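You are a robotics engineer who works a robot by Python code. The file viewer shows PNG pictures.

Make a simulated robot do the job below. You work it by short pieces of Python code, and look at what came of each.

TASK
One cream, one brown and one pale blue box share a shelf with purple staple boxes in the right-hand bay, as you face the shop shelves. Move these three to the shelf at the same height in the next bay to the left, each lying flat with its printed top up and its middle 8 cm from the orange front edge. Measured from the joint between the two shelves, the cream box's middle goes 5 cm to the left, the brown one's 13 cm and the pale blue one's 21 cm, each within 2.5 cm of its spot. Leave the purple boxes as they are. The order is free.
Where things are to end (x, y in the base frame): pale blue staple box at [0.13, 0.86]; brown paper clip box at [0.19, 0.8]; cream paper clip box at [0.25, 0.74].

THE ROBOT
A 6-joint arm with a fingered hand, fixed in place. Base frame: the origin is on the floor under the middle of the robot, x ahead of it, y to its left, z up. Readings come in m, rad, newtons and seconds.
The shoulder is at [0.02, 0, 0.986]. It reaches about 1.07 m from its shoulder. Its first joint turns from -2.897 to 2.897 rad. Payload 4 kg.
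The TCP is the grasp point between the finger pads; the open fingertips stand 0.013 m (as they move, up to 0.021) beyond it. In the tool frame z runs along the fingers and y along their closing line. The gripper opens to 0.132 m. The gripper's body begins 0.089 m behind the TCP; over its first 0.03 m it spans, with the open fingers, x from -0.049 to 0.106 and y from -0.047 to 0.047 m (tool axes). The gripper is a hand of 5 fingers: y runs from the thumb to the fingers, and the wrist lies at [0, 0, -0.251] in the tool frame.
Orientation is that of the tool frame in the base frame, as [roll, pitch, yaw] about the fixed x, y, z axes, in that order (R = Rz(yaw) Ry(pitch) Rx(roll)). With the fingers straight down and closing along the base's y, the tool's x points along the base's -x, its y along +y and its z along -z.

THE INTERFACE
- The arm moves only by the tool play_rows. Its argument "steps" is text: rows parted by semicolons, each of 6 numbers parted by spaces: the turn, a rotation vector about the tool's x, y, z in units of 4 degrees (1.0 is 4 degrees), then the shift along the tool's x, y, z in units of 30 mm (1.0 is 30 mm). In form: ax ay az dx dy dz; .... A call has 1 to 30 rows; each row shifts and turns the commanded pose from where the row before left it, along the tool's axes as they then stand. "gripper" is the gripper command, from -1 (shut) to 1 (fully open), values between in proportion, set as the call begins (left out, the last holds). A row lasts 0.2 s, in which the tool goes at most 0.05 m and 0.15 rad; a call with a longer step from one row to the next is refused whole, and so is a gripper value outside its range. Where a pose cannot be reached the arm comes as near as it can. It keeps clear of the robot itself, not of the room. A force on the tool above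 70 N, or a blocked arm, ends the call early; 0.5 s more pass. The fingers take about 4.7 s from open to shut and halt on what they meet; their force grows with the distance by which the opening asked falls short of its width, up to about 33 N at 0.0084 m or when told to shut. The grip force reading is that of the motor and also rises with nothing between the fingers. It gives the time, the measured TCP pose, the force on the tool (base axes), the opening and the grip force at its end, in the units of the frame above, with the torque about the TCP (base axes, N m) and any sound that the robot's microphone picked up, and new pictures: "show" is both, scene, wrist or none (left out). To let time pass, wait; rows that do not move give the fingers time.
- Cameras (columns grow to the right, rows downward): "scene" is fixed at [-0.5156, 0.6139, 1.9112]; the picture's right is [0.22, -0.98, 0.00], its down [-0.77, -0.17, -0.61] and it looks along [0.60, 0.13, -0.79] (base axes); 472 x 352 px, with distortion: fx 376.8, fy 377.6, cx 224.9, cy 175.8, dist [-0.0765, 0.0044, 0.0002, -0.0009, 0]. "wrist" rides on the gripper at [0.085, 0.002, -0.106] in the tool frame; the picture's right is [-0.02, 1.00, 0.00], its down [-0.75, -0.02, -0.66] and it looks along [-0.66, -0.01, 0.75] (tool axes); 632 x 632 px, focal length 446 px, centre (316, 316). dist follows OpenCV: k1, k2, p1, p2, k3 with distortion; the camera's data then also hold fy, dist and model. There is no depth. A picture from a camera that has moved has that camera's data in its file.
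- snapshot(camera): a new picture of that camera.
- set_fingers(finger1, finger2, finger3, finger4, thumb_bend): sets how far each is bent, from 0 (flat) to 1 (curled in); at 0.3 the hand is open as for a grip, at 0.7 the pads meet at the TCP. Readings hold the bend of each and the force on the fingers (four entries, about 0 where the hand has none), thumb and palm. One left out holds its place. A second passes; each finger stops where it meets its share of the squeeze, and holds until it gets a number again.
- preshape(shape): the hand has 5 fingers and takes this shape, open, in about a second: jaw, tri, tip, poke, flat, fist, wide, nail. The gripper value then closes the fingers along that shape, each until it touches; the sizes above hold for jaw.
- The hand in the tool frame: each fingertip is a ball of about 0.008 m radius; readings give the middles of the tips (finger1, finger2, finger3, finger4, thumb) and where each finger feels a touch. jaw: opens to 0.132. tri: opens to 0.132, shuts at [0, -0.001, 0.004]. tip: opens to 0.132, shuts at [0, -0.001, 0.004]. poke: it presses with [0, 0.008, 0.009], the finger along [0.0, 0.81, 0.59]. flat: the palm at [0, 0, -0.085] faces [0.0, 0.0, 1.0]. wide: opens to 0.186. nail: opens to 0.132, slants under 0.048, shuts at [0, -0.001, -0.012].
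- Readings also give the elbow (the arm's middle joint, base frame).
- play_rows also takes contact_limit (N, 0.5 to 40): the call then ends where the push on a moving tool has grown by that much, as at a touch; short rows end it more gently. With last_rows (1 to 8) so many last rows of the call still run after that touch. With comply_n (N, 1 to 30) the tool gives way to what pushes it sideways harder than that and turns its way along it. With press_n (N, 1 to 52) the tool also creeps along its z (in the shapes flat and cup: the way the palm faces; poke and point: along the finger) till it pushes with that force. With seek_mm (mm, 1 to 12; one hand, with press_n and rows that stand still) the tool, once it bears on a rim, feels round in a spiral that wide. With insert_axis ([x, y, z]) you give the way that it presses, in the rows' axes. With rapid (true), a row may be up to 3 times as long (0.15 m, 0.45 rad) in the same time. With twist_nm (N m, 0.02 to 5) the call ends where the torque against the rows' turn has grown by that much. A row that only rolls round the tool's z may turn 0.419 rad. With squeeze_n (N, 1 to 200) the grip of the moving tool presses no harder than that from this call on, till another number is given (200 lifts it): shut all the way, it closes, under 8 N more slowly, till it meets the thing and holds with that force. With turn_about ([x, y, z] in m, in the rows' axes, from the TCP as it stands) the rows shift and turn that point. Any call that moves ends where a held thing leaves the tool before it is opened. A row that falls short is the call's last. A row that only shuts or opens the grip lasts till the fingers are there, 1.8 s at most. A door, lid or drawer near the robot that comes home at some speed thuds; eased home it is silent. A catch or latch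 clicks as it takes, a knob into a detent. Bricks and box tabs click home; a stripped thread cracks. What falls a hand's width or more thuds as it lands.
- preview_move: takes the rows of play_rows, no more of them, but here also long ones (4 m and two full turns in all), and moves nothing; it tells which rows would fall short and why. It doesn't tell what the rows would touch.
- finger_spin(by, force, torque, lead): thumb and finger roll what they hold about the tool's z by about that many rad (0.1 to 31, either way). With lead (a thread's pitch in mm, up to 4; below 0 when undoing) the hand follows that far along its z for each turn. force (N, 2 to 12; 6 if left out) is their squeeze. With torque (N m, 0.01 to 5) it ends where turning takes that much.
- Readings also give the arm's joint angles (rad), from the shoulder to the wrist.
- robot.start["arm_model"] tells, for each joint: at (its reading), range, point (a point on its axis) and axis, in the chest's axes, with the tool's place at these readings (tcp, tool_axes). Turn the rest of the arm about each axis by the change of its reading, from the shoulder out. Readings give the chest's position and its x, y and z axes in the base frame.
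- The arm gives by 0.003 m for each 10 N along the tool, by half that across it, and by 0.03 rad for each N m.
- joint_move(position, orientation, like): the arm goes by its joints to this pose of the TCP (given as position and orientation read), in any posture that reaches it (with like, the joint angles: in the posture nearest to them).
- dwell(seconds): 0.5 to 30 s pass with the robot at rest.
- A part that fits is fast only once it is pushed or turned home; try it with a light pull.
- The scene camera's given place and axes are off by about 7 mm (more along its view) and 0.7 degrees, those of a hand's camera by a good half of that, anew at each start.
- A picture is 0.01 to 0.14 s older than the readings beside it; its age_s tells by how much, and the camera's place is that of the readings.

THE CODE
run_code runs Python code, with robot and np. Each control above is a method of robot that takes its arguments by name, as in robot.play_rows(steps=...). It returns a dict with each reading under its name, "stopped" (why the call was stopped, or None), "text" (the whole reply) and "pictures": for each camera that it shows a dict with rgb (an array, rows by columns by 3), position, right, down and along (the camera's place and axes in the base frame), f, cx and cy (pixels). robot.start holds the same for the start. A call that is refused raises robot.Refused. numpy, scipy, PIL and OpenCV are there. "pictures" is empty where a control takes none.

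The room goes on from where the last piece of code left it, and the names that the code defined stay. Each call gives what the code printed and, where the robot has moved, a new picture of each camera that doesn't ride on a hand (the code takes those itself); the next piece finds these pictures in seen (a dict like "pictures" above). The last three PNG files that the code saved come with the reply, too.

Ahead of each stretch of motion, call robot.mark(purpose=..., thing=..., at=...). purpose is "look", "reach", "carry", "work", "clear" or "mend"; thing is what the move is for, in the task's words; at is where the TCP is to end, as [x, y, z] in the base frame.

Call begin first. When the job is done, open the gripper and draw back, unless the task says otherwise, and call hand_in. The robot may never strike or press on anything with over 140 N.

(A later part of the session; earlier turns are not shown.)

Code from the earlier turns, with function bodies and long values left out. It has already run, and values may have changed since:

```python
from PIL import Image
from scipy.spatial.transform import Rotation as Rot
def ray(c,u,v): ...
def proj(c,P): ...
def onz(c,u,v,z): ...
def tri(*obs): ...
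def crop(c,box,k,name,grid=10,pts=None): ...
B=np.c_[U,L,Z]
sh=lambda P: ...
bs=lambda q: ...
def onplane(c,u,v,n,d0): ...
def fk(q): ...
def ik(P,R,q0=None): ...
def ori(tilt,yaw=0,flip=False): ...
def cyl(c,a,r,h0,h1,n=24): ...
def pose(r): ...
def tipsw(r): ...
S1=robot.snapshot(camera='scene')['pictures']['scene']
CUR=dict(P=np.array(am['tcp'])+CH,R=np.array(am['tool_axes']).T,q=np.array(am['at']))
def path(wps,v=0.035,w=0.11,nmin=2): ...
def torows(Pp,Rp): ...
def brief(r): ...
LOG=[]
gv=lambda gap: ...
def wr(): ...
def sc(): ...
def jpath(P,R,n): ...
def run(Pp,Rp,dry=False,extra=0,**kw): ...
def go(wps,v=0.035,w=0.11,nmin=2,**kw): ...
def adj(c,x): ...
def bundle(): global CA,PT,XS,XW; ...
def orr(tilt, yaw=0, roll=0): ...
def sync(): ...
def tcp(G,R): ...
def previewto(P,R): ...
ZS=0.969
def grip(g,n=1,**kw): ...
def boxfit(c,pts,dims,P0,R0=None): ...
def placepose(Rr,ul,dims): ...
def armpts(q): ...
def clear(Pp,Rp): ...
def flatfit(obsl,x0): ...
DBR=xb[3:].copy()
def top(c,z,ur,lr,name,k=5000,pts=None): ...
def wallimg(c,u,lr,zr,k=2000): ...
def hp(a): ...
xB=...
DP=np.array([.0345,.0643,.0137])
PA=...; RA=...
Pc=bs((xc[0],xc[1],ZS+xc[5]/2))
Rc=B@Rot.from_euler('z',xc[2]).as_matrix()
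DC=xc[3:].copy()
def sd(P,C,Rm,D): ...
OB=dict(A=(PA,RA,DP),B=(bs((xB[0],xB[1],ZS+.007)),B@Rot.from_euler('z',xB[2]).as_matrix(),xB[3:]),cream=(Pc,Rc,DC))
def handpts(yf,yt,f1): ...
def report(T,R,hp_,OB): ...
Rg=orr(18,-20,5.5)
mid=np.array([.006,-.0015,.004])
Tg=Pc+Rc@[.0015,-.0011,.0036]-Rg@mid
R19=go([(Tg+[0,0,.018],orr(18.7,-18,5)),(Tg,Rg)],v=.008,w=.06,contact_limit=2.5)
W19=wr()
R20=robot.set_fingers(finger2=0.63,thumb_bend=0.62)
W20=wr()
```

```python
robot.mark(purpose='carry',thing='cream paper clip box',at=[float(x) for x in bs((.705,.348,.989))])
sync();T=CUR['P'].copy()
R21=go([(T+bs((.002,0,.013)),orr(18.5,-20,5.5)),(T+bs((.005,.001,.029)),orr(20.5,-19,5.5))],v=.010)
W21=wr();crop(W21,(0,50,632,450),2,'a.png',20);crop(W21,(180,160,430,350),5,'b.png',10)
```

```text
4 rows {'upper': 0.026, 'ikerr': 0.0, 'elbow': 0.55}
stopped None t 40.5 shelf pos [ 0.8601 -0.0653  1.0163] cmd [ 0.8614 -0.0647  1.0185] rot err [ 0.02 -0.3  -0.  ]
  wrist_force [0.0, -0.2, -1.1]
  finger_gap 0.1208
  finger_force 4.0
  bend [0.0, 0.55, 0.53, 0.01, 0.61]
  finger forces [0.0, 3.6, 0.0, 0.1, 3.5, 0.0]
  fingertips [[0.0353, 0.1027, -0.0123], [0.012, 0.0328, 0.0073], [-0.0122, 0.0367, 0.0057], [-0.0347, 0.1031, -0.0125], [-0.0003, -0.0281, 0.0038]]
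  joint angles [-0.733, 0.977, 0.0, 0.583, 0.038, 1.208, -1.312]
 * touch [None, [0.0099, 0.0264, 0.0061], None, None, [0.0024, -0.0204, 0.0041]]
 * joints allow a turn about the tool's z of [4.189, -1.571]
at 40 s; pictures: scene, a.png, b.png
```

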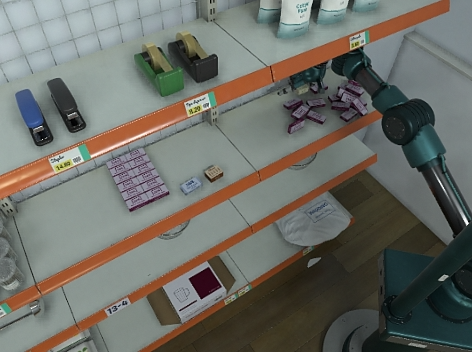

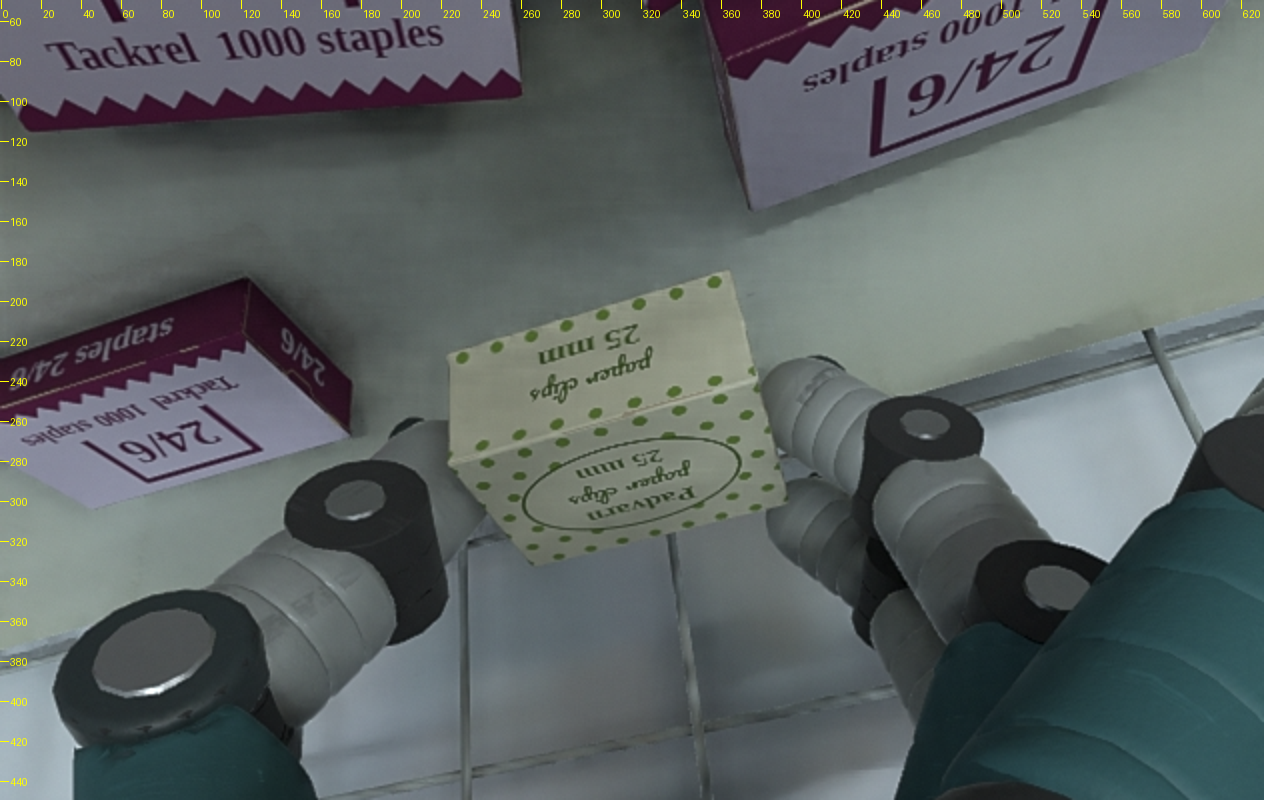

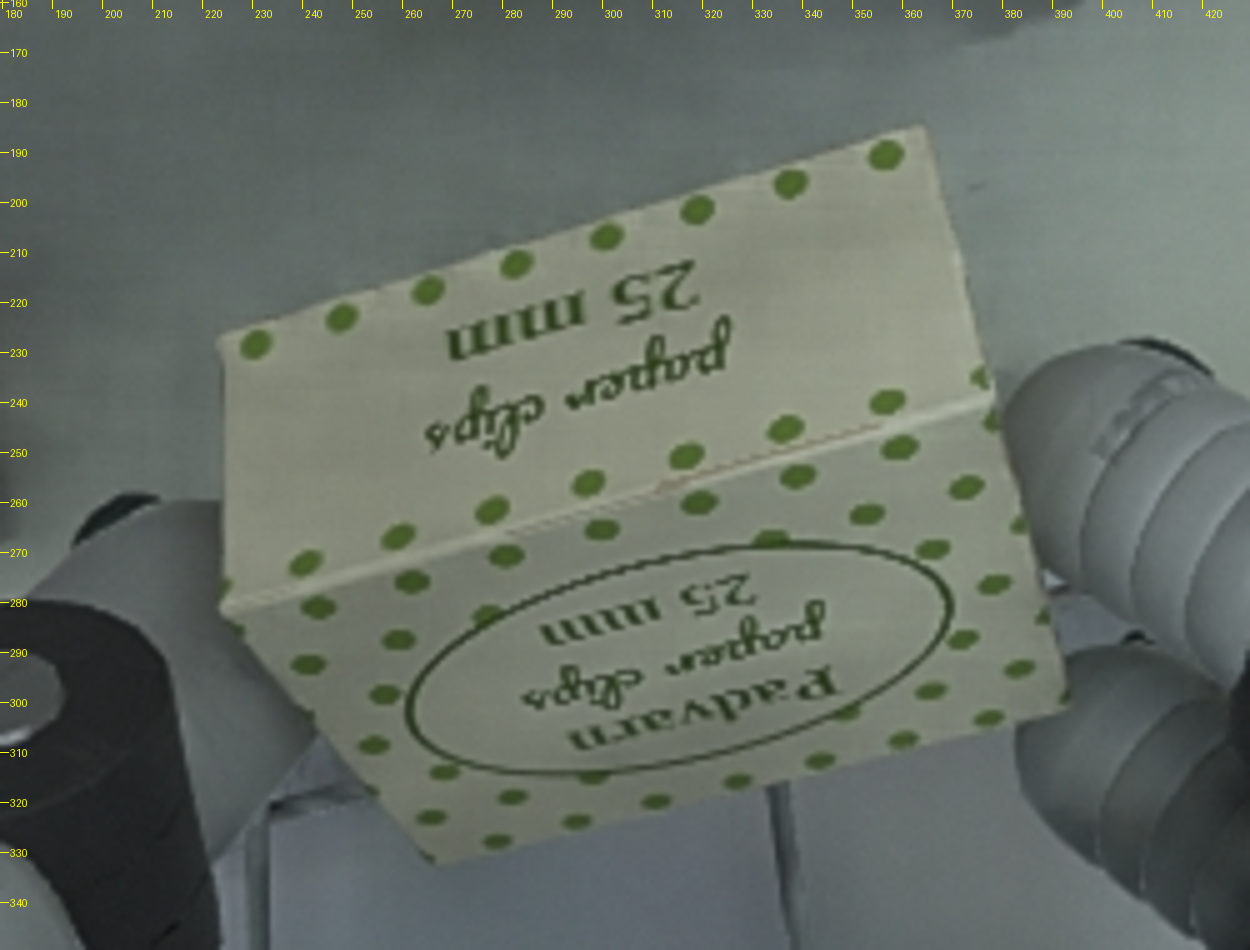

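```python
Pb,Rb=boxfit(adj(W21,XW),[((-1,-1,1),(223,281.5)),((-1,1,1),(379,238.5)),((1,-1,1),(266,333)),((1,1,1),(393.5,301.5)),((-1,-1,-1),(223,226.5)),((-1,1,-1),(364,184.3))],DC,[.856,-.06,1.008])
T,R=pose(R21);pb_t=R.T@(Pb-T);Rb_t=R.T@Rb
OB2=dict(brown=(bs((.7001,.4269,ZS+.0109)),B@Rot.from_euler('z',4.6,degrees=True).as_matrix(),DBR))
Rpl=orr(16,-10,6.5);Ppl=placepose(Rpl,(.700,.347),DC)
report(Ppl,Rpl,handpts(.037,-.037,(.035,.102,-.012)),OB2)
sync()
wp=[(bs((.862,.06,1.018)),orr(21,-10,5.5)),(bs((.835,.19,1.013)),orr(20,-6,6)),(bs((.775,.28,1.011)),orr(18.5,-7,6.3)),(Ppl+bs((.008,-.012,.019)),orr(16.3,-9.5,6.5)),(Ppl+[0,0,.009],Rpl)]
Pp,Rp=path(wp,v=.027)
g=np.array([[a,b,-1] for a in np.linspace(-1,1,5) for b in np.linspace(-1,1,7)])*DC/2
for P,R in zip(Pp,Rp):
    pts=P+(pb_t+g@Rb_t.T)@R.T;tp=P+np.array(R21['fingertips'])@R.T
    print(sh(P),clear([P],[R]),'A',sd(pts,*OB['A']).min().round(3),(sd(tp,*OB['A']).min()-.012).round(3),'brown',(sd(tp,*OB2['brown']).min()-.009).round(3),'f4',sh(tp[3]))
run(Pp,Rp,dry=True)
```

```text
centre [ 0.8586 -0.0603  1.0084] rot(u,l,z) [-2.0344 -3.5926 -4.4346] res 0.7974813523134117
tcp [0.2552 0.7389 0.9878] [0.703  0.342  0.9878] box rot [0.363  0.6631 5.0316] 
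tips [[0.6839 0.4487 1.0016]
 [0.6994 0.3769 0.9813]
 [0.7224 0.3758 0.9899]
 [0.7498 0.4353 1.021 ]
 [0.6995 0.3147 0.9811]]
   f2 [0.6995 0.3809 0.984 ] {'brown': 12.7} [-186.6  431.5    4. ]
   f2link [0.6973 0.3861 0.9952] {'brown': 7.7} [-189.2  436.5   15.2]
   f2kn [0.689  0.3936 0.9962] {'brown': 7.7} [-198.1  443.3   16.3]
   f3 [0.722  0.3756 0.9905] {'brown': 19.7} [-163.8  428.1   10.5]
   th [0.6974 0.306  0.9808] {'brown': 85.7} [-182.7  356.7    0.8]
   thnail [0.6976 0.2975 0.974 ] {'brown': 100.4} [-181.8  348.3   -5.9]
   thlink [0.6932 0.2994 0.9906] {'brown': 91.6} [-186.4  349.8   10.7]
   f1 [0.6841 0.448  1.0013] {'brown': 1.5} [-207.3  497.2   21.3]
[ 0.8601 -0.0653  1.0163] {'upper': 0.027, 'ikerr': 0.0, 'elbow': 0.59} A 0.012 0.019 brown 0.379 f4 [0.9193 0.0205 1.0499]
[ 0.8605 -0.0556  1.0166] {'upper': 0.027, 'ikerr': 0.0, 'elbow': 0.59} A 0.01 0.019 brown 0.369 f4 [0.9186 0.0309 1.0502]
[ 0.861 -0.043  1.017] {'upper': 0.026, 'ikerr': 0.0, 'elbow': 0.59} A 0.01 0.019 brown 0.357 f4 [0.9177 0.0444 1.0507]
[ 0.8613 -0.0278  1.0174] {'upper': 0.026, 'ikerr': 0.0, 'elbow': 0.59} A 0.011 0.02 brown 0.343 f4 [0.9164 0.0607 1.051 ]
[ 0.8617 -0.0103  1.0177] {'upper': 0.026, 'ikerr': 0.0, 'elbow': 0.59} A 0.012 0.018 brown 0.326 f4 [0.9147 0.0794 1.0514]
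[0.8619 0.0093 1.0179] {'upper': 0.026, 'ikerr': 0.0, 'elbow': 0.59} A 0.014 0.018 brown 0.308 f4 [0.9127 0.1002 1.0516]
[0.862  0.0305 1.018 ] {'upper': 0.027, 'ikerr': 0.0, 'elbow': 0.58} A 0.015 0.019 brown 0.288 f4 [0.9104 0.1227 1.0518]
[0.862  0.0532 1.018 ] {'upper': 0.027, 'ikerr': 0.0, 'elbow': 0.56} A 0.017 0.021 brown 0.267 f4 [0.9077 0.1468 1.0519]
[0.8613 0.0771 1.0178] {'upper': 0.028, 'ikerr': 0.0, 'elbow': 0.53} A 0.028 0.024 brown 0.245 f4 [0.9055 0.1714 1.0517]
[0.8583 0.1023 1.017 ] {'upper': 0.029, 'ikerr': 0.0, 'elbow': 0.52} A 0.049 0.039 brown 0.221 f4 [0.9012 0.1971 1.051 ]
[0.8532 0.1281 1.0158] {'upper': 0.03, 'ikerr': 0.0, 'elbow': 0.53} A 0.073 0.06 brown 0.196 f4 [0.8949 0.2234 1.0499]
[0.8464 0.1538 1.0145] {'upper': 0.03, 'ikerr': 0.0, 'elbow': 0.56} A 0.098 0.082 brown 0.171 f4 [0.8869 0.2496 1.0486]
[0.8388 0.1787 1.0134] {'upper': 0.03, 'ikerr': 0.0, 'elbow': 0.58} A 0.121 0.105 brown 0.146 f4 [0.878  0.275  1.0476]
[0.8302 0.2023 1.0127] {'upper': 0.029, 'ikerr': 0.0, 'elbow': 0.6} A 0.144 0.128 brown 0.123 f4 [0.8691 0.2987 1.0469]
[0.8181 0.2251 1.0123] {'upper': 0.027, 'ikerr': 0.0, 'elbow': 0.64} A 0.168 0.149 brown 0.099 f4 [0.8575 0.3213 1.0464]
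[0.8035 0.2464 1.0119] {'upper': 0.024, 'ikerr': 0.0, 'elbow': 0.7} A 0.19 0.171 brown 0.075 f4 [0.8434 0.3424 1.046 ]
[0.7879 0.2656 1.0115] {'upper': 0.022, 'ikerr': 0.0, 'elbow': 0.76} A 0.212 0.191 brown 0.054 f4 [0.8284 0.3615 1.0456]
[0.7728 0.2823 1.0109] {'upper': 0.019, 'ikerr': 0.0, 'elbow': 0.81} A 0.23 0.21 brown 0.037 f4 [0.8139 0.3779 1.0449]
[0.756  0.2959 1.0104] {'upper': 0.019, 'ikerr': 0.0, 'elbow': 0.87} A 0.246 0.227 brown 0.025 f4 [0.7984 0.3911 1.0442]
[0.7388 0.3075 1.0097] {'upper': 0.022, 'ikerr': 0.0, 'elbow': 0.93} A 0.26 0.243 brown 0.023 f4 [0.7824 0.4021 1.0433]
[0.7242 0.3177 1.0087] {'upper': 0.028, 'ikerr': 0.0, 'elbow': 0.98} A 0.274 0.257 brown 0.022 f4 [0.7689 0.4119 1.0421]
[0.7136 0.327  1.0073] {'upper': 0.031, 'ikerr': 0.0, 'elbow': 1.0} A 0.285 0.27 brown 0.021 f4 [0.7592 0.4208 1.0407]
[0.707  0.3353 1.0036] {'upper': 0.035, 'ikerr': 0.0, 'elbow': 1.01} A 0.295 0.28 brown 0.017 f4 [0.7533 0.4288 1.0368]
[0.703  0.342  0.9968] {'upper': 0.041, 'ikerr': 0.0, 'elbow': 1.03} A 0.303 0.287 brown 0.011 f4 [0.7498 0.4353 1.03  ]
23 rows {'upper': 0.019, 'ikerr': 0.0, 'elbow': 0.52}
{'stopped': None, 'text': 'every row is in reach\nfingertips at the last pose, as now bent (base frame): [[0.167, 0.803, 1.013], [0.228, 0.763, 0.993], [0.245, 0.777, 1.002], [0.223, 0.84, 1.032], [0.272, 0.719, 0.992]]', 'every row is in reach': '', 'fingertips at the last pose, as now bent (base frame)': [[0.167, 0.803, 1.013], [0.228, 0.763, 0.993], [0.245, 0.777, 1.002], [0.223, 0.84, 1.032], [0.272, 0.719, 0.992]], 'pictures': {}}
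at 40 s; pictures: scene
```

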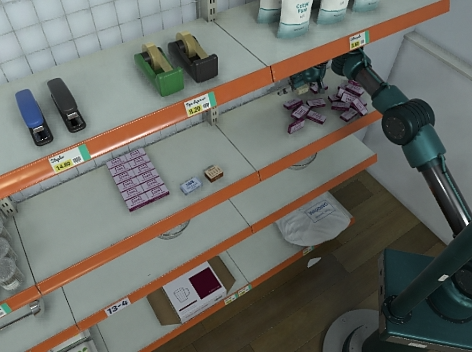

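```python
Rpl=orr(14.5,-10,6.0);Ppl=placepose(Rpl,(.700,.350),DC)
report(Ppl,Rpl,handpts(.037,-.037,(.035,.102,-.012)),OB2)
sync()
wp=[(bs((.860,.06,1.018)),orr(21,-10,5.5)),(bs((.825,.19,1.012)),orr(19.5,-6,6)),(bs((.77,.28,1.009)),orr(18,-7,6)),(Ppl+bs((.008,-.012,.018)),orr(15,-9.5,6)),(Ppl+[0,0,.009],Rpl)]
Pp,Rp=path(wp,v=.027);cl=clear(Pp,Rp);assert cl['upper']>.014,cl
R22=run(Pp,Rp)
W22=wr();crop(W22,(0,50,632,450),2,'a.png',20)
```

```text
tcp [0.2532 0.7412 0.9882] [0.7032 0.345  0.9882] box rot [0.197  2.2281 5.1884] 
tips [[0.6842 0.4518 1.002 ]
 [0.6994 0.3799 0.9816]
 [0.7226 0.3789 0.9896]
 [0.7506 0.4386 1.0197]
 [0.6996 0.3177 0.9817]]
   f2 [0.6995 0.3839 0.9843] {'brown': 9.7} [-186.9  434.5    4.3]
   f2link [0.6976 0.3891 0.9955] {'brown': 4.9} [-189.1  439.6   15.5]
   f2kn [0.6893 0.3966 0.9968] {'brown': 5.8} [-198.   446.4   16.8]
   f3 [0.7222 0.3787 0.9902] {'brown': 16.6} [-163.8  431.2   10.2]
   th [0.6976 0.309  0.9814] {'brown': 82.7} [-182.8  359.7    1.5]
   thnail [0.6976 0.3005 0.9747] {'brown': 97.5} [-182.1  351.2   -5.2]
   thlink [0.6936 0.3025 0.9914] {'brown': 88.7} [-186.2  352.9   11.4]
   f1 [0.6844 0.451  1.0017] {'brown': 2.0} [-207.3  500.3   21.7]
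23 rows {'upper': 0.02, 'ikerr': 0.0, 'elbow': 0.56}
stopped None t 45.6 shelf pos [0.7044 0.3455 0.9987] cmd [0.7032 0.345  0.9972] rot err [ 0.25 -0.13  0.19]
  wrist_force [0.2, -0.5, -0.1]
  finger_gap 0.1207
  finger_force 4.1
  bend [0.0, 0.55, 0.53, 0.01, 0.61]
  finger forces [0.1, 3.6, 0.0, 0.1, 3.6, 0.0]
  fingertips [[0.0353, 0.1027, -0.0123], [0.012, 0.0328, 0.0073], [-0.0122, 0.0367, 0.0057], [-0.0347, 0.1031, -0.0125], [-0.0003, -0.0281, 0.0038]]
  joint angles [-1.312, 0.805, 0.0, 0.963, 0.187, 1.101, -1.038]
 * touch [None, [0.0103, 0.0272, 0.0065], None, None, [0.0015, -0.0205, 0.0043]]
 * joints allow a turn about the tool's z of [4.014, -1.92]
at 46 s; pictures: scene, a.png
```

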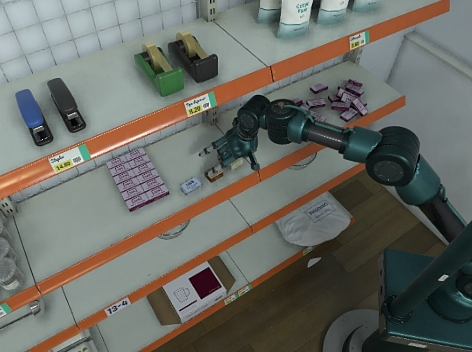

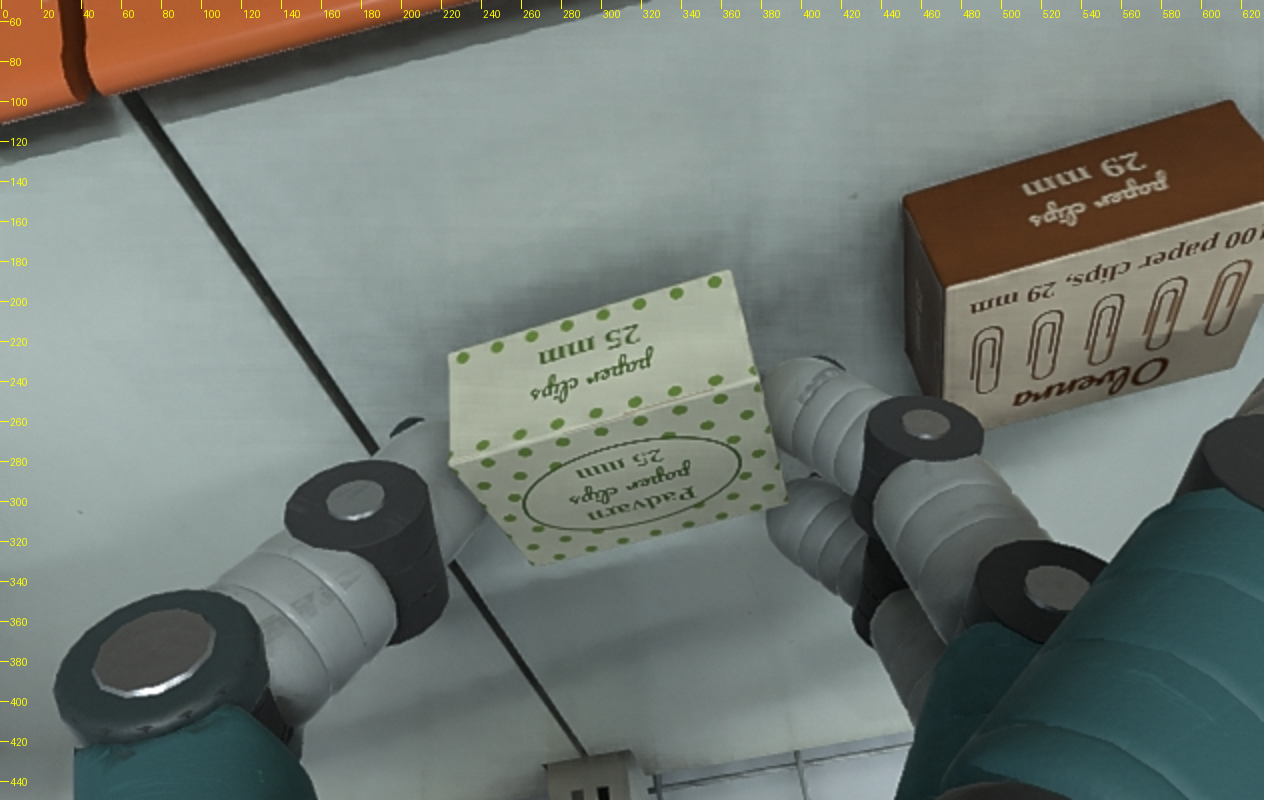

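```python
sync()
R23=go([(Ppl+[0,0,-.0005],Rpl)],v=.005,contact_limit=2)
print(sh(tipsw(R23)))
```

```text
3 rows {'upper': 0.038, 'ikerr': 0.0, 'elbow': 0.97}
stopped None t 46.5 shelf pos [0.7034 0.3452 0.99  ] cmd [0.7032 0.345  0.9877] rot err [-0.    0.45 -0.24]
  wrist_force [0.3, 0.3, 1.1]
  finger_gap 0.1206
  finger_force 4.0
  bend [0.0, 0.55, 0.53, 0.01, 0.61]
  finger forces [0.1, 3.7, 0.1, 0.1, 4.4, 0.0]
  fingertips [[0.0353, 0.1027, -0.0123], [0.012, 0.0328, 0.0073], [-0.0122, 0.0367, 0.0057], [-0.0347, 0.1031, -0.0125], [0.0003, -0.0266, 0.0034]]
  joint angles [-1.311, 0.806, 0.0, 0.99, 0.169, 1.082, -1.012]
 * touch [None, [0.0099, 0.0268, 0.0057], None, None, [0.0029, -0.0206, 0.0057]]
 * joints allow a turn about the tool's z of [4.014, -1.92]
[[0.6849 0.4519 1.0045]
 [0.6997 0.3801 0.9836]
 [0.723  0.379  0.9915]
 [0.7514 0.4384 1.0217]
 [0.6993 0.3195 0.9838]]
at 47 s; pictures: scene
```

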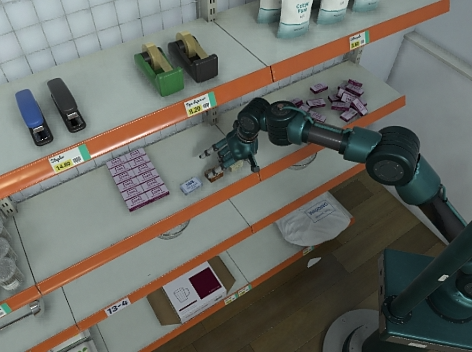

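```python
Pend=bs((.50,.34,1.09))
robot.mark(purpose='clear',thing='cream paper clip box',at=[float(x) for x in Pend])
R24=robot.set_fingers(finger2=0.52,thumb_bend=0.55);brief(R24);LOG.append(R24)
W24=wr();crop(W24,(0,50,632,450),2,'a.png',20);crop(W24,(180,160,430,350),5,'b.png',10)
sync();T=CUR['P'].copy()
wp=[(T+bs((-.004,0,.027)),orr(16,-10,5.5)),(bs((.665,.347,1.028)),orr(18,-6,4.5))]
go(wp,v=.02,dry=True)
```

```text
stopped None t 47.8 shelf pos [0.7036 0.3456 0.9903] cmd [0.7032 0.345  0.9877] rot err [ 0.06  0.36 -0.24]
  wrist_force [-0.5, 0.8, 3.1]
  finger_gap 0.1321
  finger_force 1.0
  bend [0.0, 0.52, 0.53, 0.01, 0.52]
  finger forces [0.0, 0.0, 0.1, 0.0, 2.9, 0.0]
  fingertips [[0.0353, 0.1027, -0.0123], [0.012, 0.0375, 0.0069], [-0.0122, 0.0367, 0.0057], [-0.0347, 0.1031, -0.0125], [0.0, -0.0396, 0.0024]]
  joint angles [-1.311, 0.808, 0.0, 0.984, 0.173, 1.086, -1.016]
 * mean force [-0.44, 0.3, 2.02]
 * touch [None, None, None, None, [0.0061, -0.0444, 0.0144]]
5 rows {'upper': 0.029, 'ikerr': 0.0, 'elbow': 0.96}
{'stopped': None, 'text': 'every row is in reach\nfingertips at the last pose, as now bent (base frame): [[0.131, 0.772, 1.035], [0.194, 0.739, 1.019], [0.212, 0.751, 1.028], [0.184, 0.812, 1.056], [0.25, 0.685, 1.02]]', 'every row is in reach': '', 'fingertips at the last pose, as now bent (base frame)': [[0.131, 0.772, 1.035], [0.194, 0.739, 1.019], [0.212, 0.751, 1.028], [0.184, 0.812, 1.056], [0.25, 0.685, 1.02]], 'pictures': {}}
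at 48 s; pictures: scene, a.png, b.png
```

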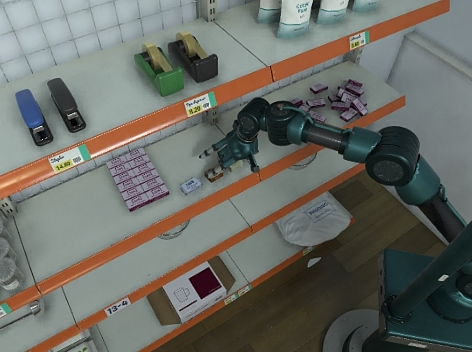

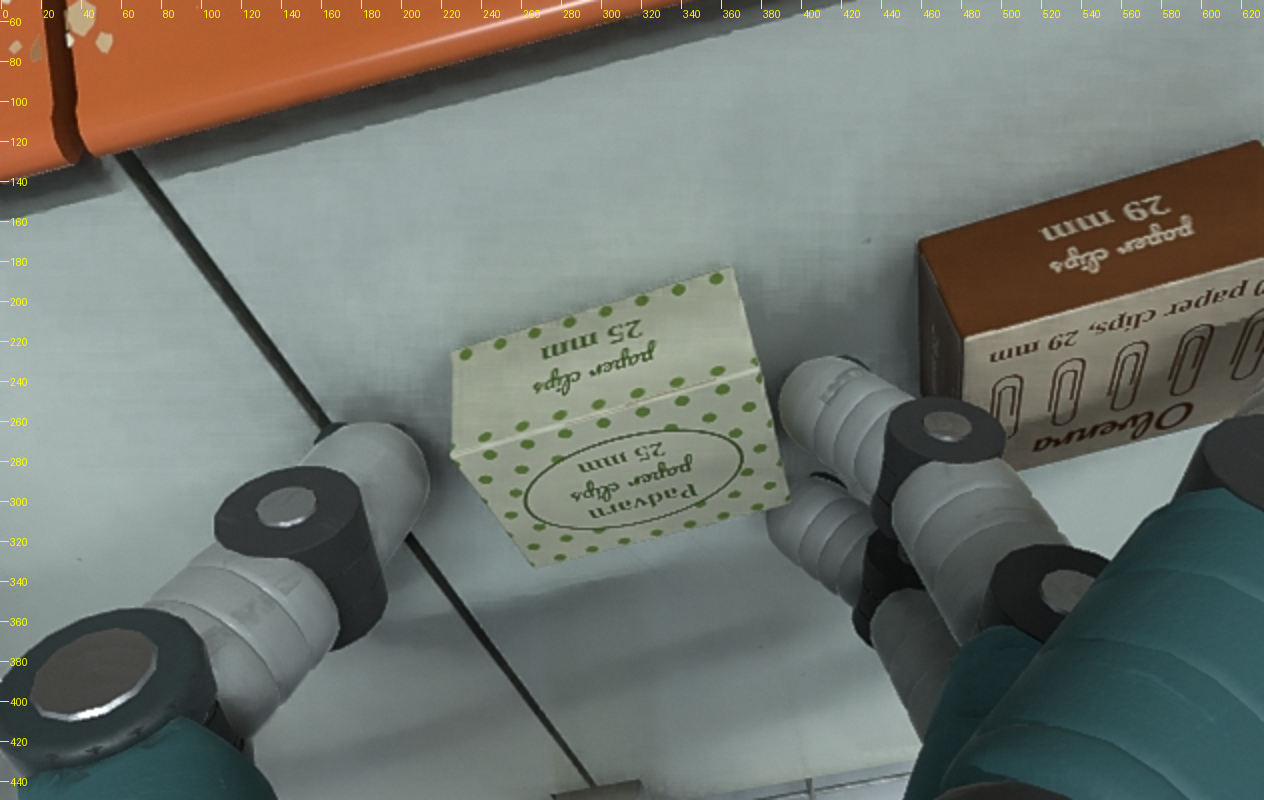

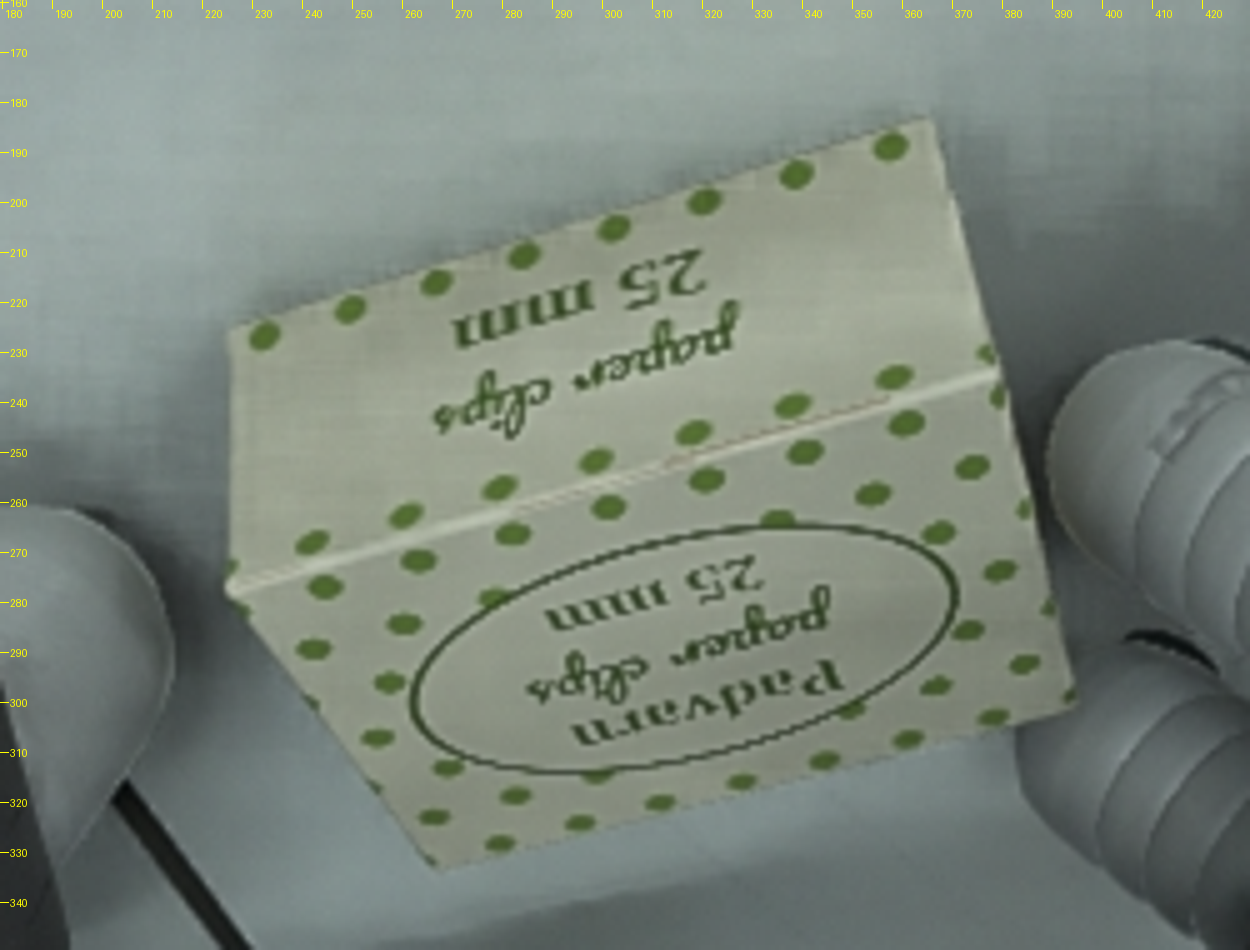

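```python
sync();T=CUR['P'].copy()
R25=go([(T+bs((0,.002,.018)),orr(15.3,-10,5.8)),(T+bs((-.007,.002,.034)),orr(16.5,-9.5,5.5))],v=.014)
assert not R25['stopped']
sync()
R26=go([(bs((.63,.345,1.04)),orr(19,-2,3.5)),(Pend,orr(20,15,0))],v=.032,gripper=1)
W26=wr();S26=sc()
crop(W26,(0,0,632,500),2,'a.png',20)
crop(S26,(90,60,400,230),4,'b.png',20)
a=np.abs(S26['rgb'].astype(int)-S1['rgb'].astype(int)).clip(0,85)*3
Image.fromarray(np.vstack([S1['rgb'][60:230,90:400],a.astype(np.uint8)[60:230,90:400]])).resize((1240,1360),Image.BICUBIC).save('c.png')
c=adj(W24,XW)
x=flatfit([(c,k,p) for k,p in[((-1,-1,1),(224,277.7)),((-1,1,1),(379.7,233.3)),((1,-1,1),(266.5,333.7)),((1,1,1),(395,301)),((-1,-1,-1),(225,225)),((-1,1,-1),(366,182.3))]],[.7,.35,.08,.034,.047,.022]);print(bs((x[0],x[1],0)))
print('joint',sh(onz(c,60,125,ZS)),sh(onz(c,298,442,ZS)))
```

```text
4 rows {'upper': 0.028, 'ikerr': 0.0, 'elbow': 0.95}
stopped None t 49.1 shelf pos [0.6954 0.3473 1.0227] cmd [0.6966 0.3476 1.0243] rot err [-0.19 -0.16  0.24]
  wrist_force [-1.1, 0.3, -0.1]
  finger_gap 0.1281
  finger_force 0.0
  bend [0.0, 0.52, 0.53, 0.01, 0.55]
  finger forces [0.0, 0.0, 0.0, 0.1, 0.0, 0.0]
  fingertips [[0.0353, 0.1027, -0.0123], [0.0119, 0.0366, 0.006], [-0.0122, 0.0367, 0.0057], [-0.0347, 0.1031, -0.0125], [0.0003, -0.0352, 0.0028]]
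  joint angles [-1.342, 0.773, 0.0, 0.967, 0.276, 1.108, -1.103]
 * joints allow a turn about the tool's z of [4.014, -1.92]
9 rows {'upper': 0.03, 'ikerr': 0.0, 'elbow': 0.98}
stopped None t 51.3 shelf pos [0.5    0.3405 1.0878] cmd [0.5  0.34 1.09] rot err [ 0.17  0.19 -0.17]
  wrist_force [0.1, -0.8, 0.3]
  finger_gap 0.1319
  finger_force 0.1
  bend [0.0, 0.3, 0.3, 0.01, 0.3]
  finger forces [0.1, 0.0, 0.1, 0.0, 0.0, 0.0]
  fingertips [[0.0353, 0.1027, -0.0123], [0.0113, 0.0741, 0.005], [-0.0123, 0.0747, 0.0057], [-0.0347, 0.1031, -0.0125], [-0.0009, -0.0759, 0.0033]]
  joint angles [-1.51, 0.304, 0.0, 1.614, 0.241, 0.892, -1.318]
 * joints allow a turn about the tool's z of [4.189, -1.571]
centre [0.7    0.3508] yaw 4.7 dims [0.0339 0.0468 0.022 ] res 0.5
[0.2469 0.743  0.    ]
joint [0.6415 0.2996 0.969 ] [0.8957 0.301  0.969 ]
at 51 s; pictures: scene, a.png, b.png, c.png
```

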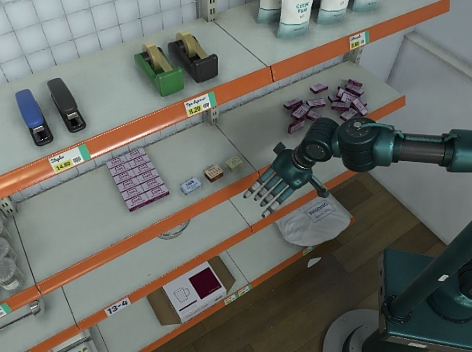

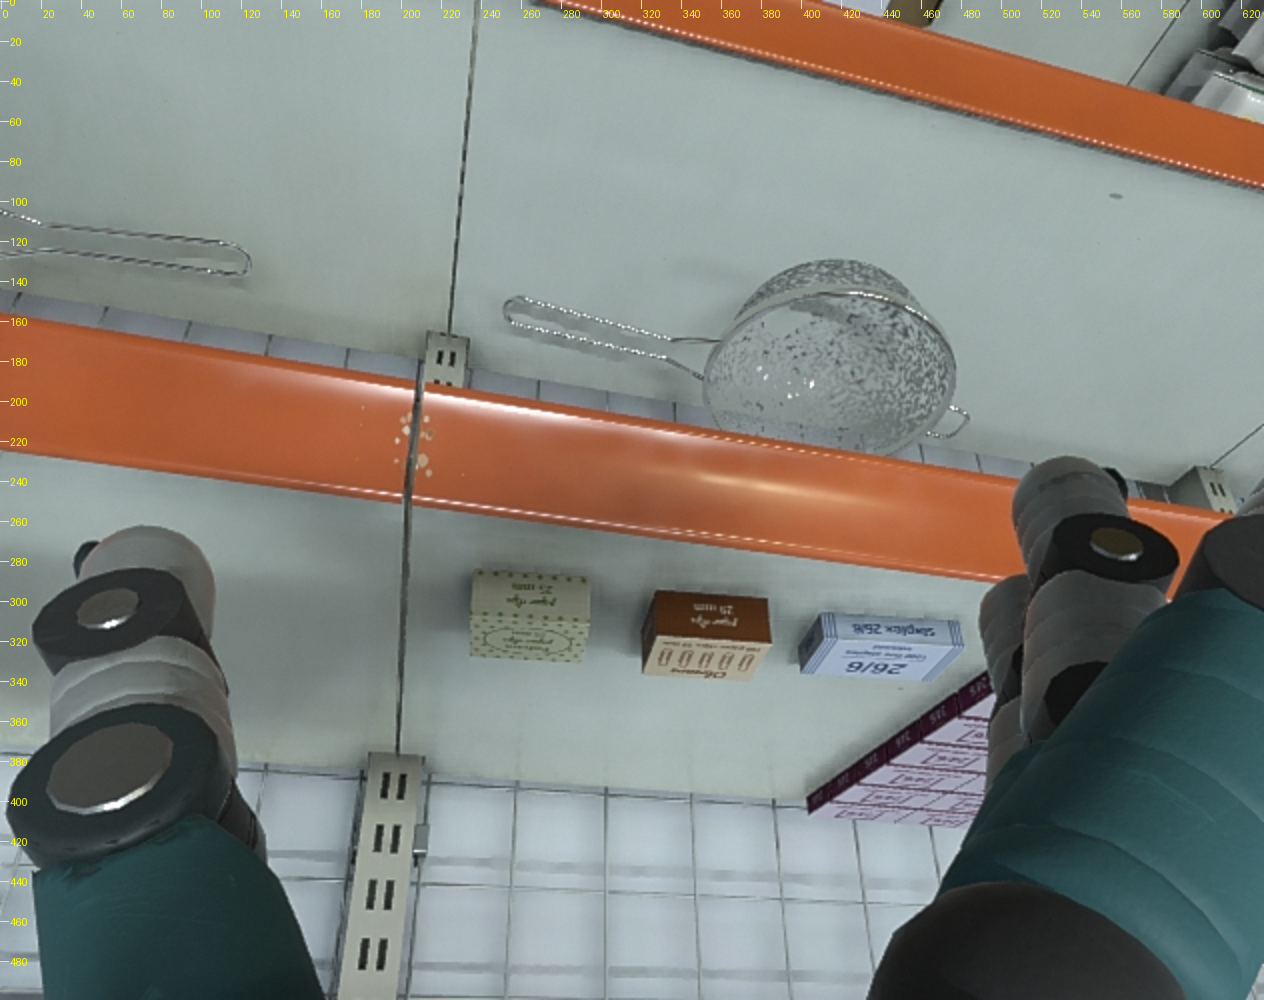

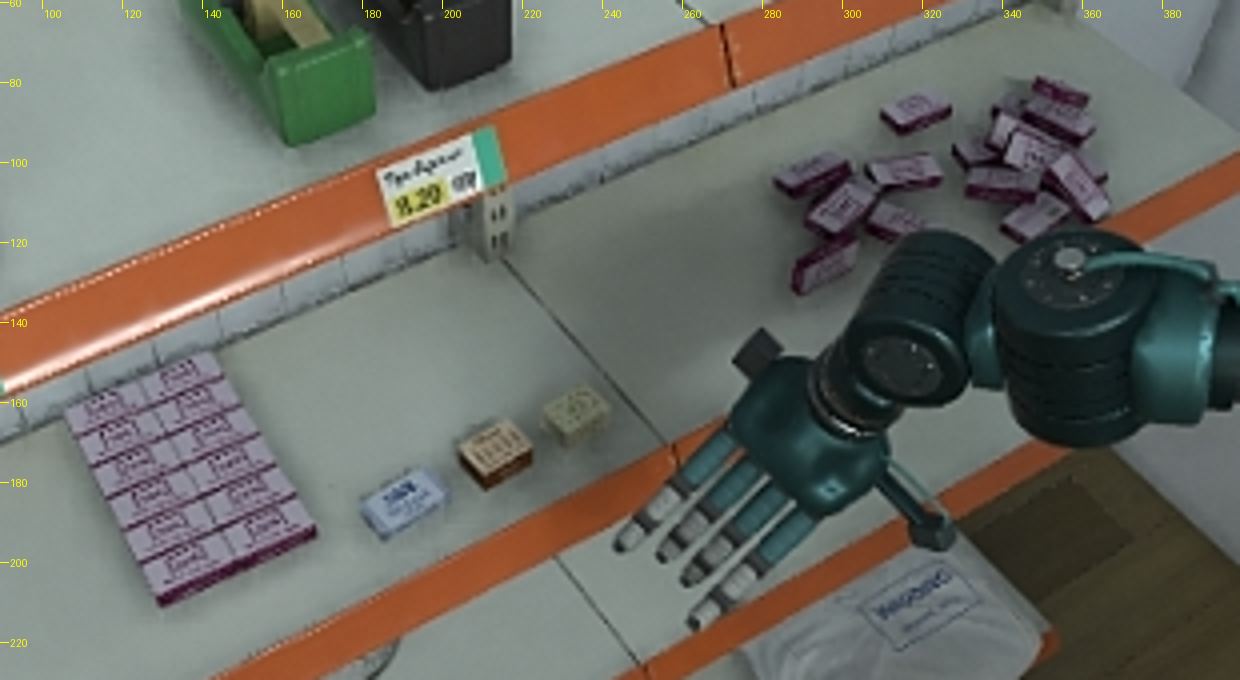

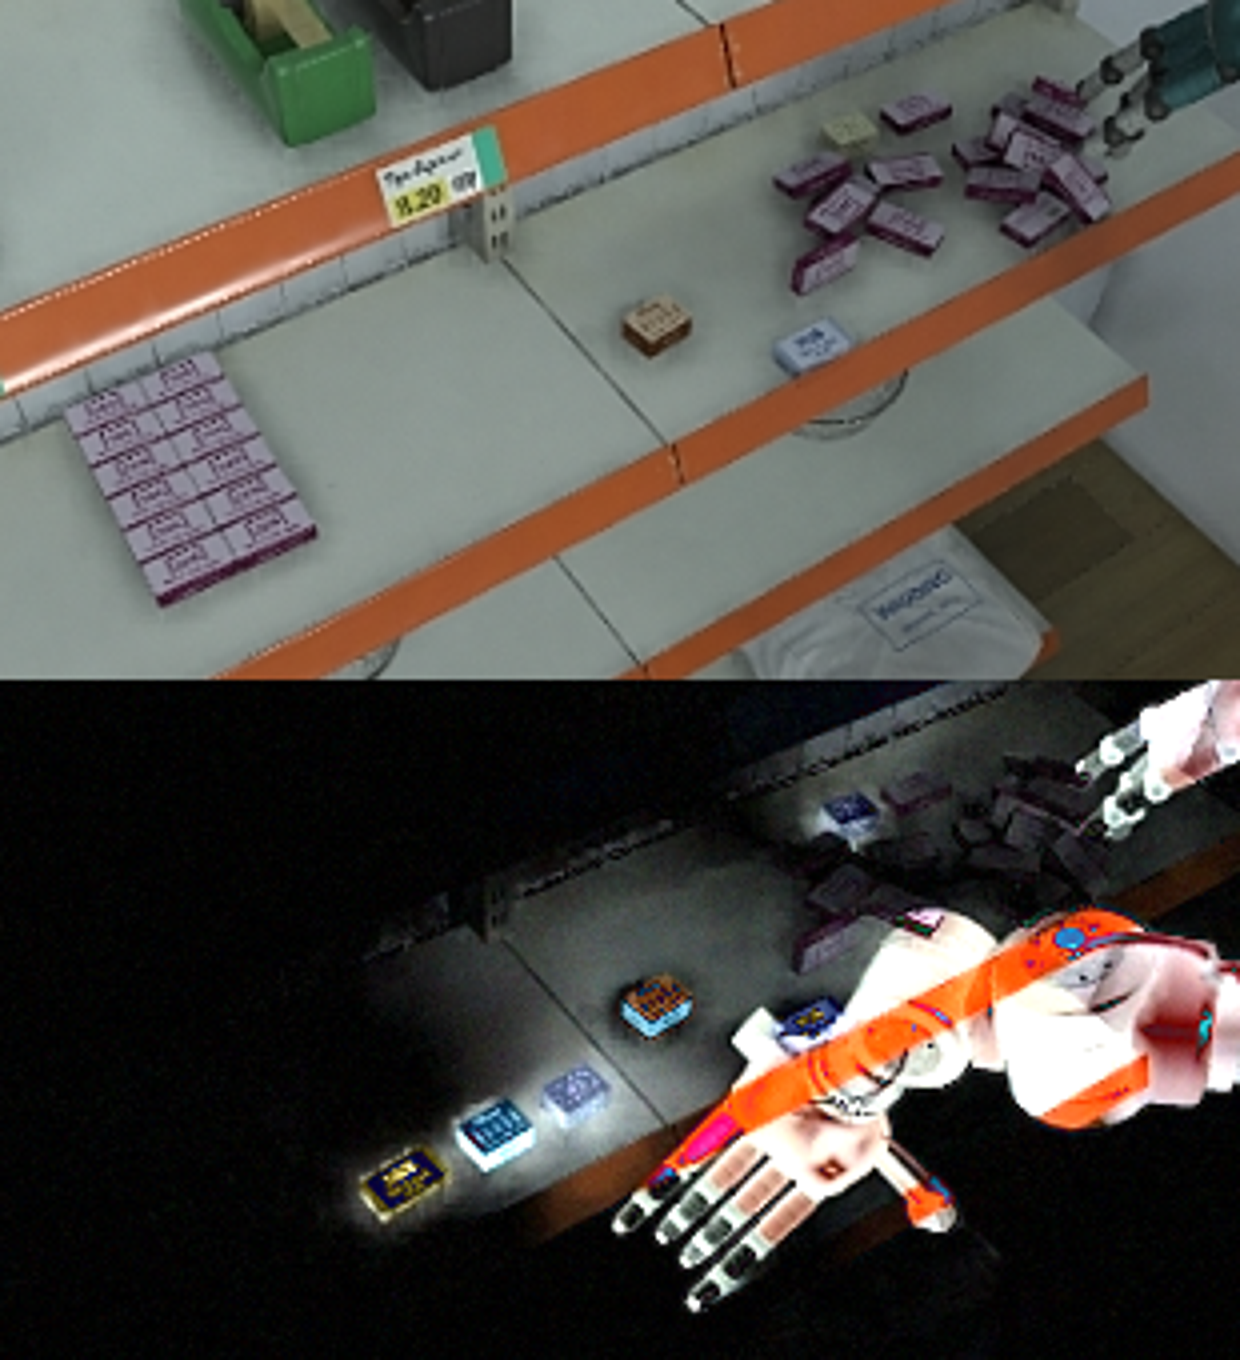

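```python
c=adj(W26,XW)
lj=sh(onz(c,201,300,ZS))[1]
for nm,z,px,t in(('cream',.991,[(235,308),(295,311),(291,331),(235,329)],(.25,.74)),('brown',.991,[(327,317),(386,321),(374,340),(321,337)],(.19,.80)),('blue',.983,[(411,321),(482,324),(462,341),(400,338)],(.13,.86))):
    P=np.mean([onz(c,*p,z) for p in px],0);print(nm,P[:2],'off mm',round(1000*np.linalg.norm(P[:2]-t),1),'left of joint',round(sh(P)[1]-lj,3),'from edge',round(sh(P)[0]-.618,3))
```

```text
cream [0.2463 0.744 ] off mm 5.4 left of joint 0.052 from edge 0.082
brown [0.193  0.7968] off mm 4.4 left of joint 0.127 from edge 0.082
blue [0.1356 0.8567] off mm 6.5 left of joint 0.21 from edge 0.084
at 51 s; pictures: none, as the robot has not moved
```

Request:
hand_in()

```text
Handed in.
```

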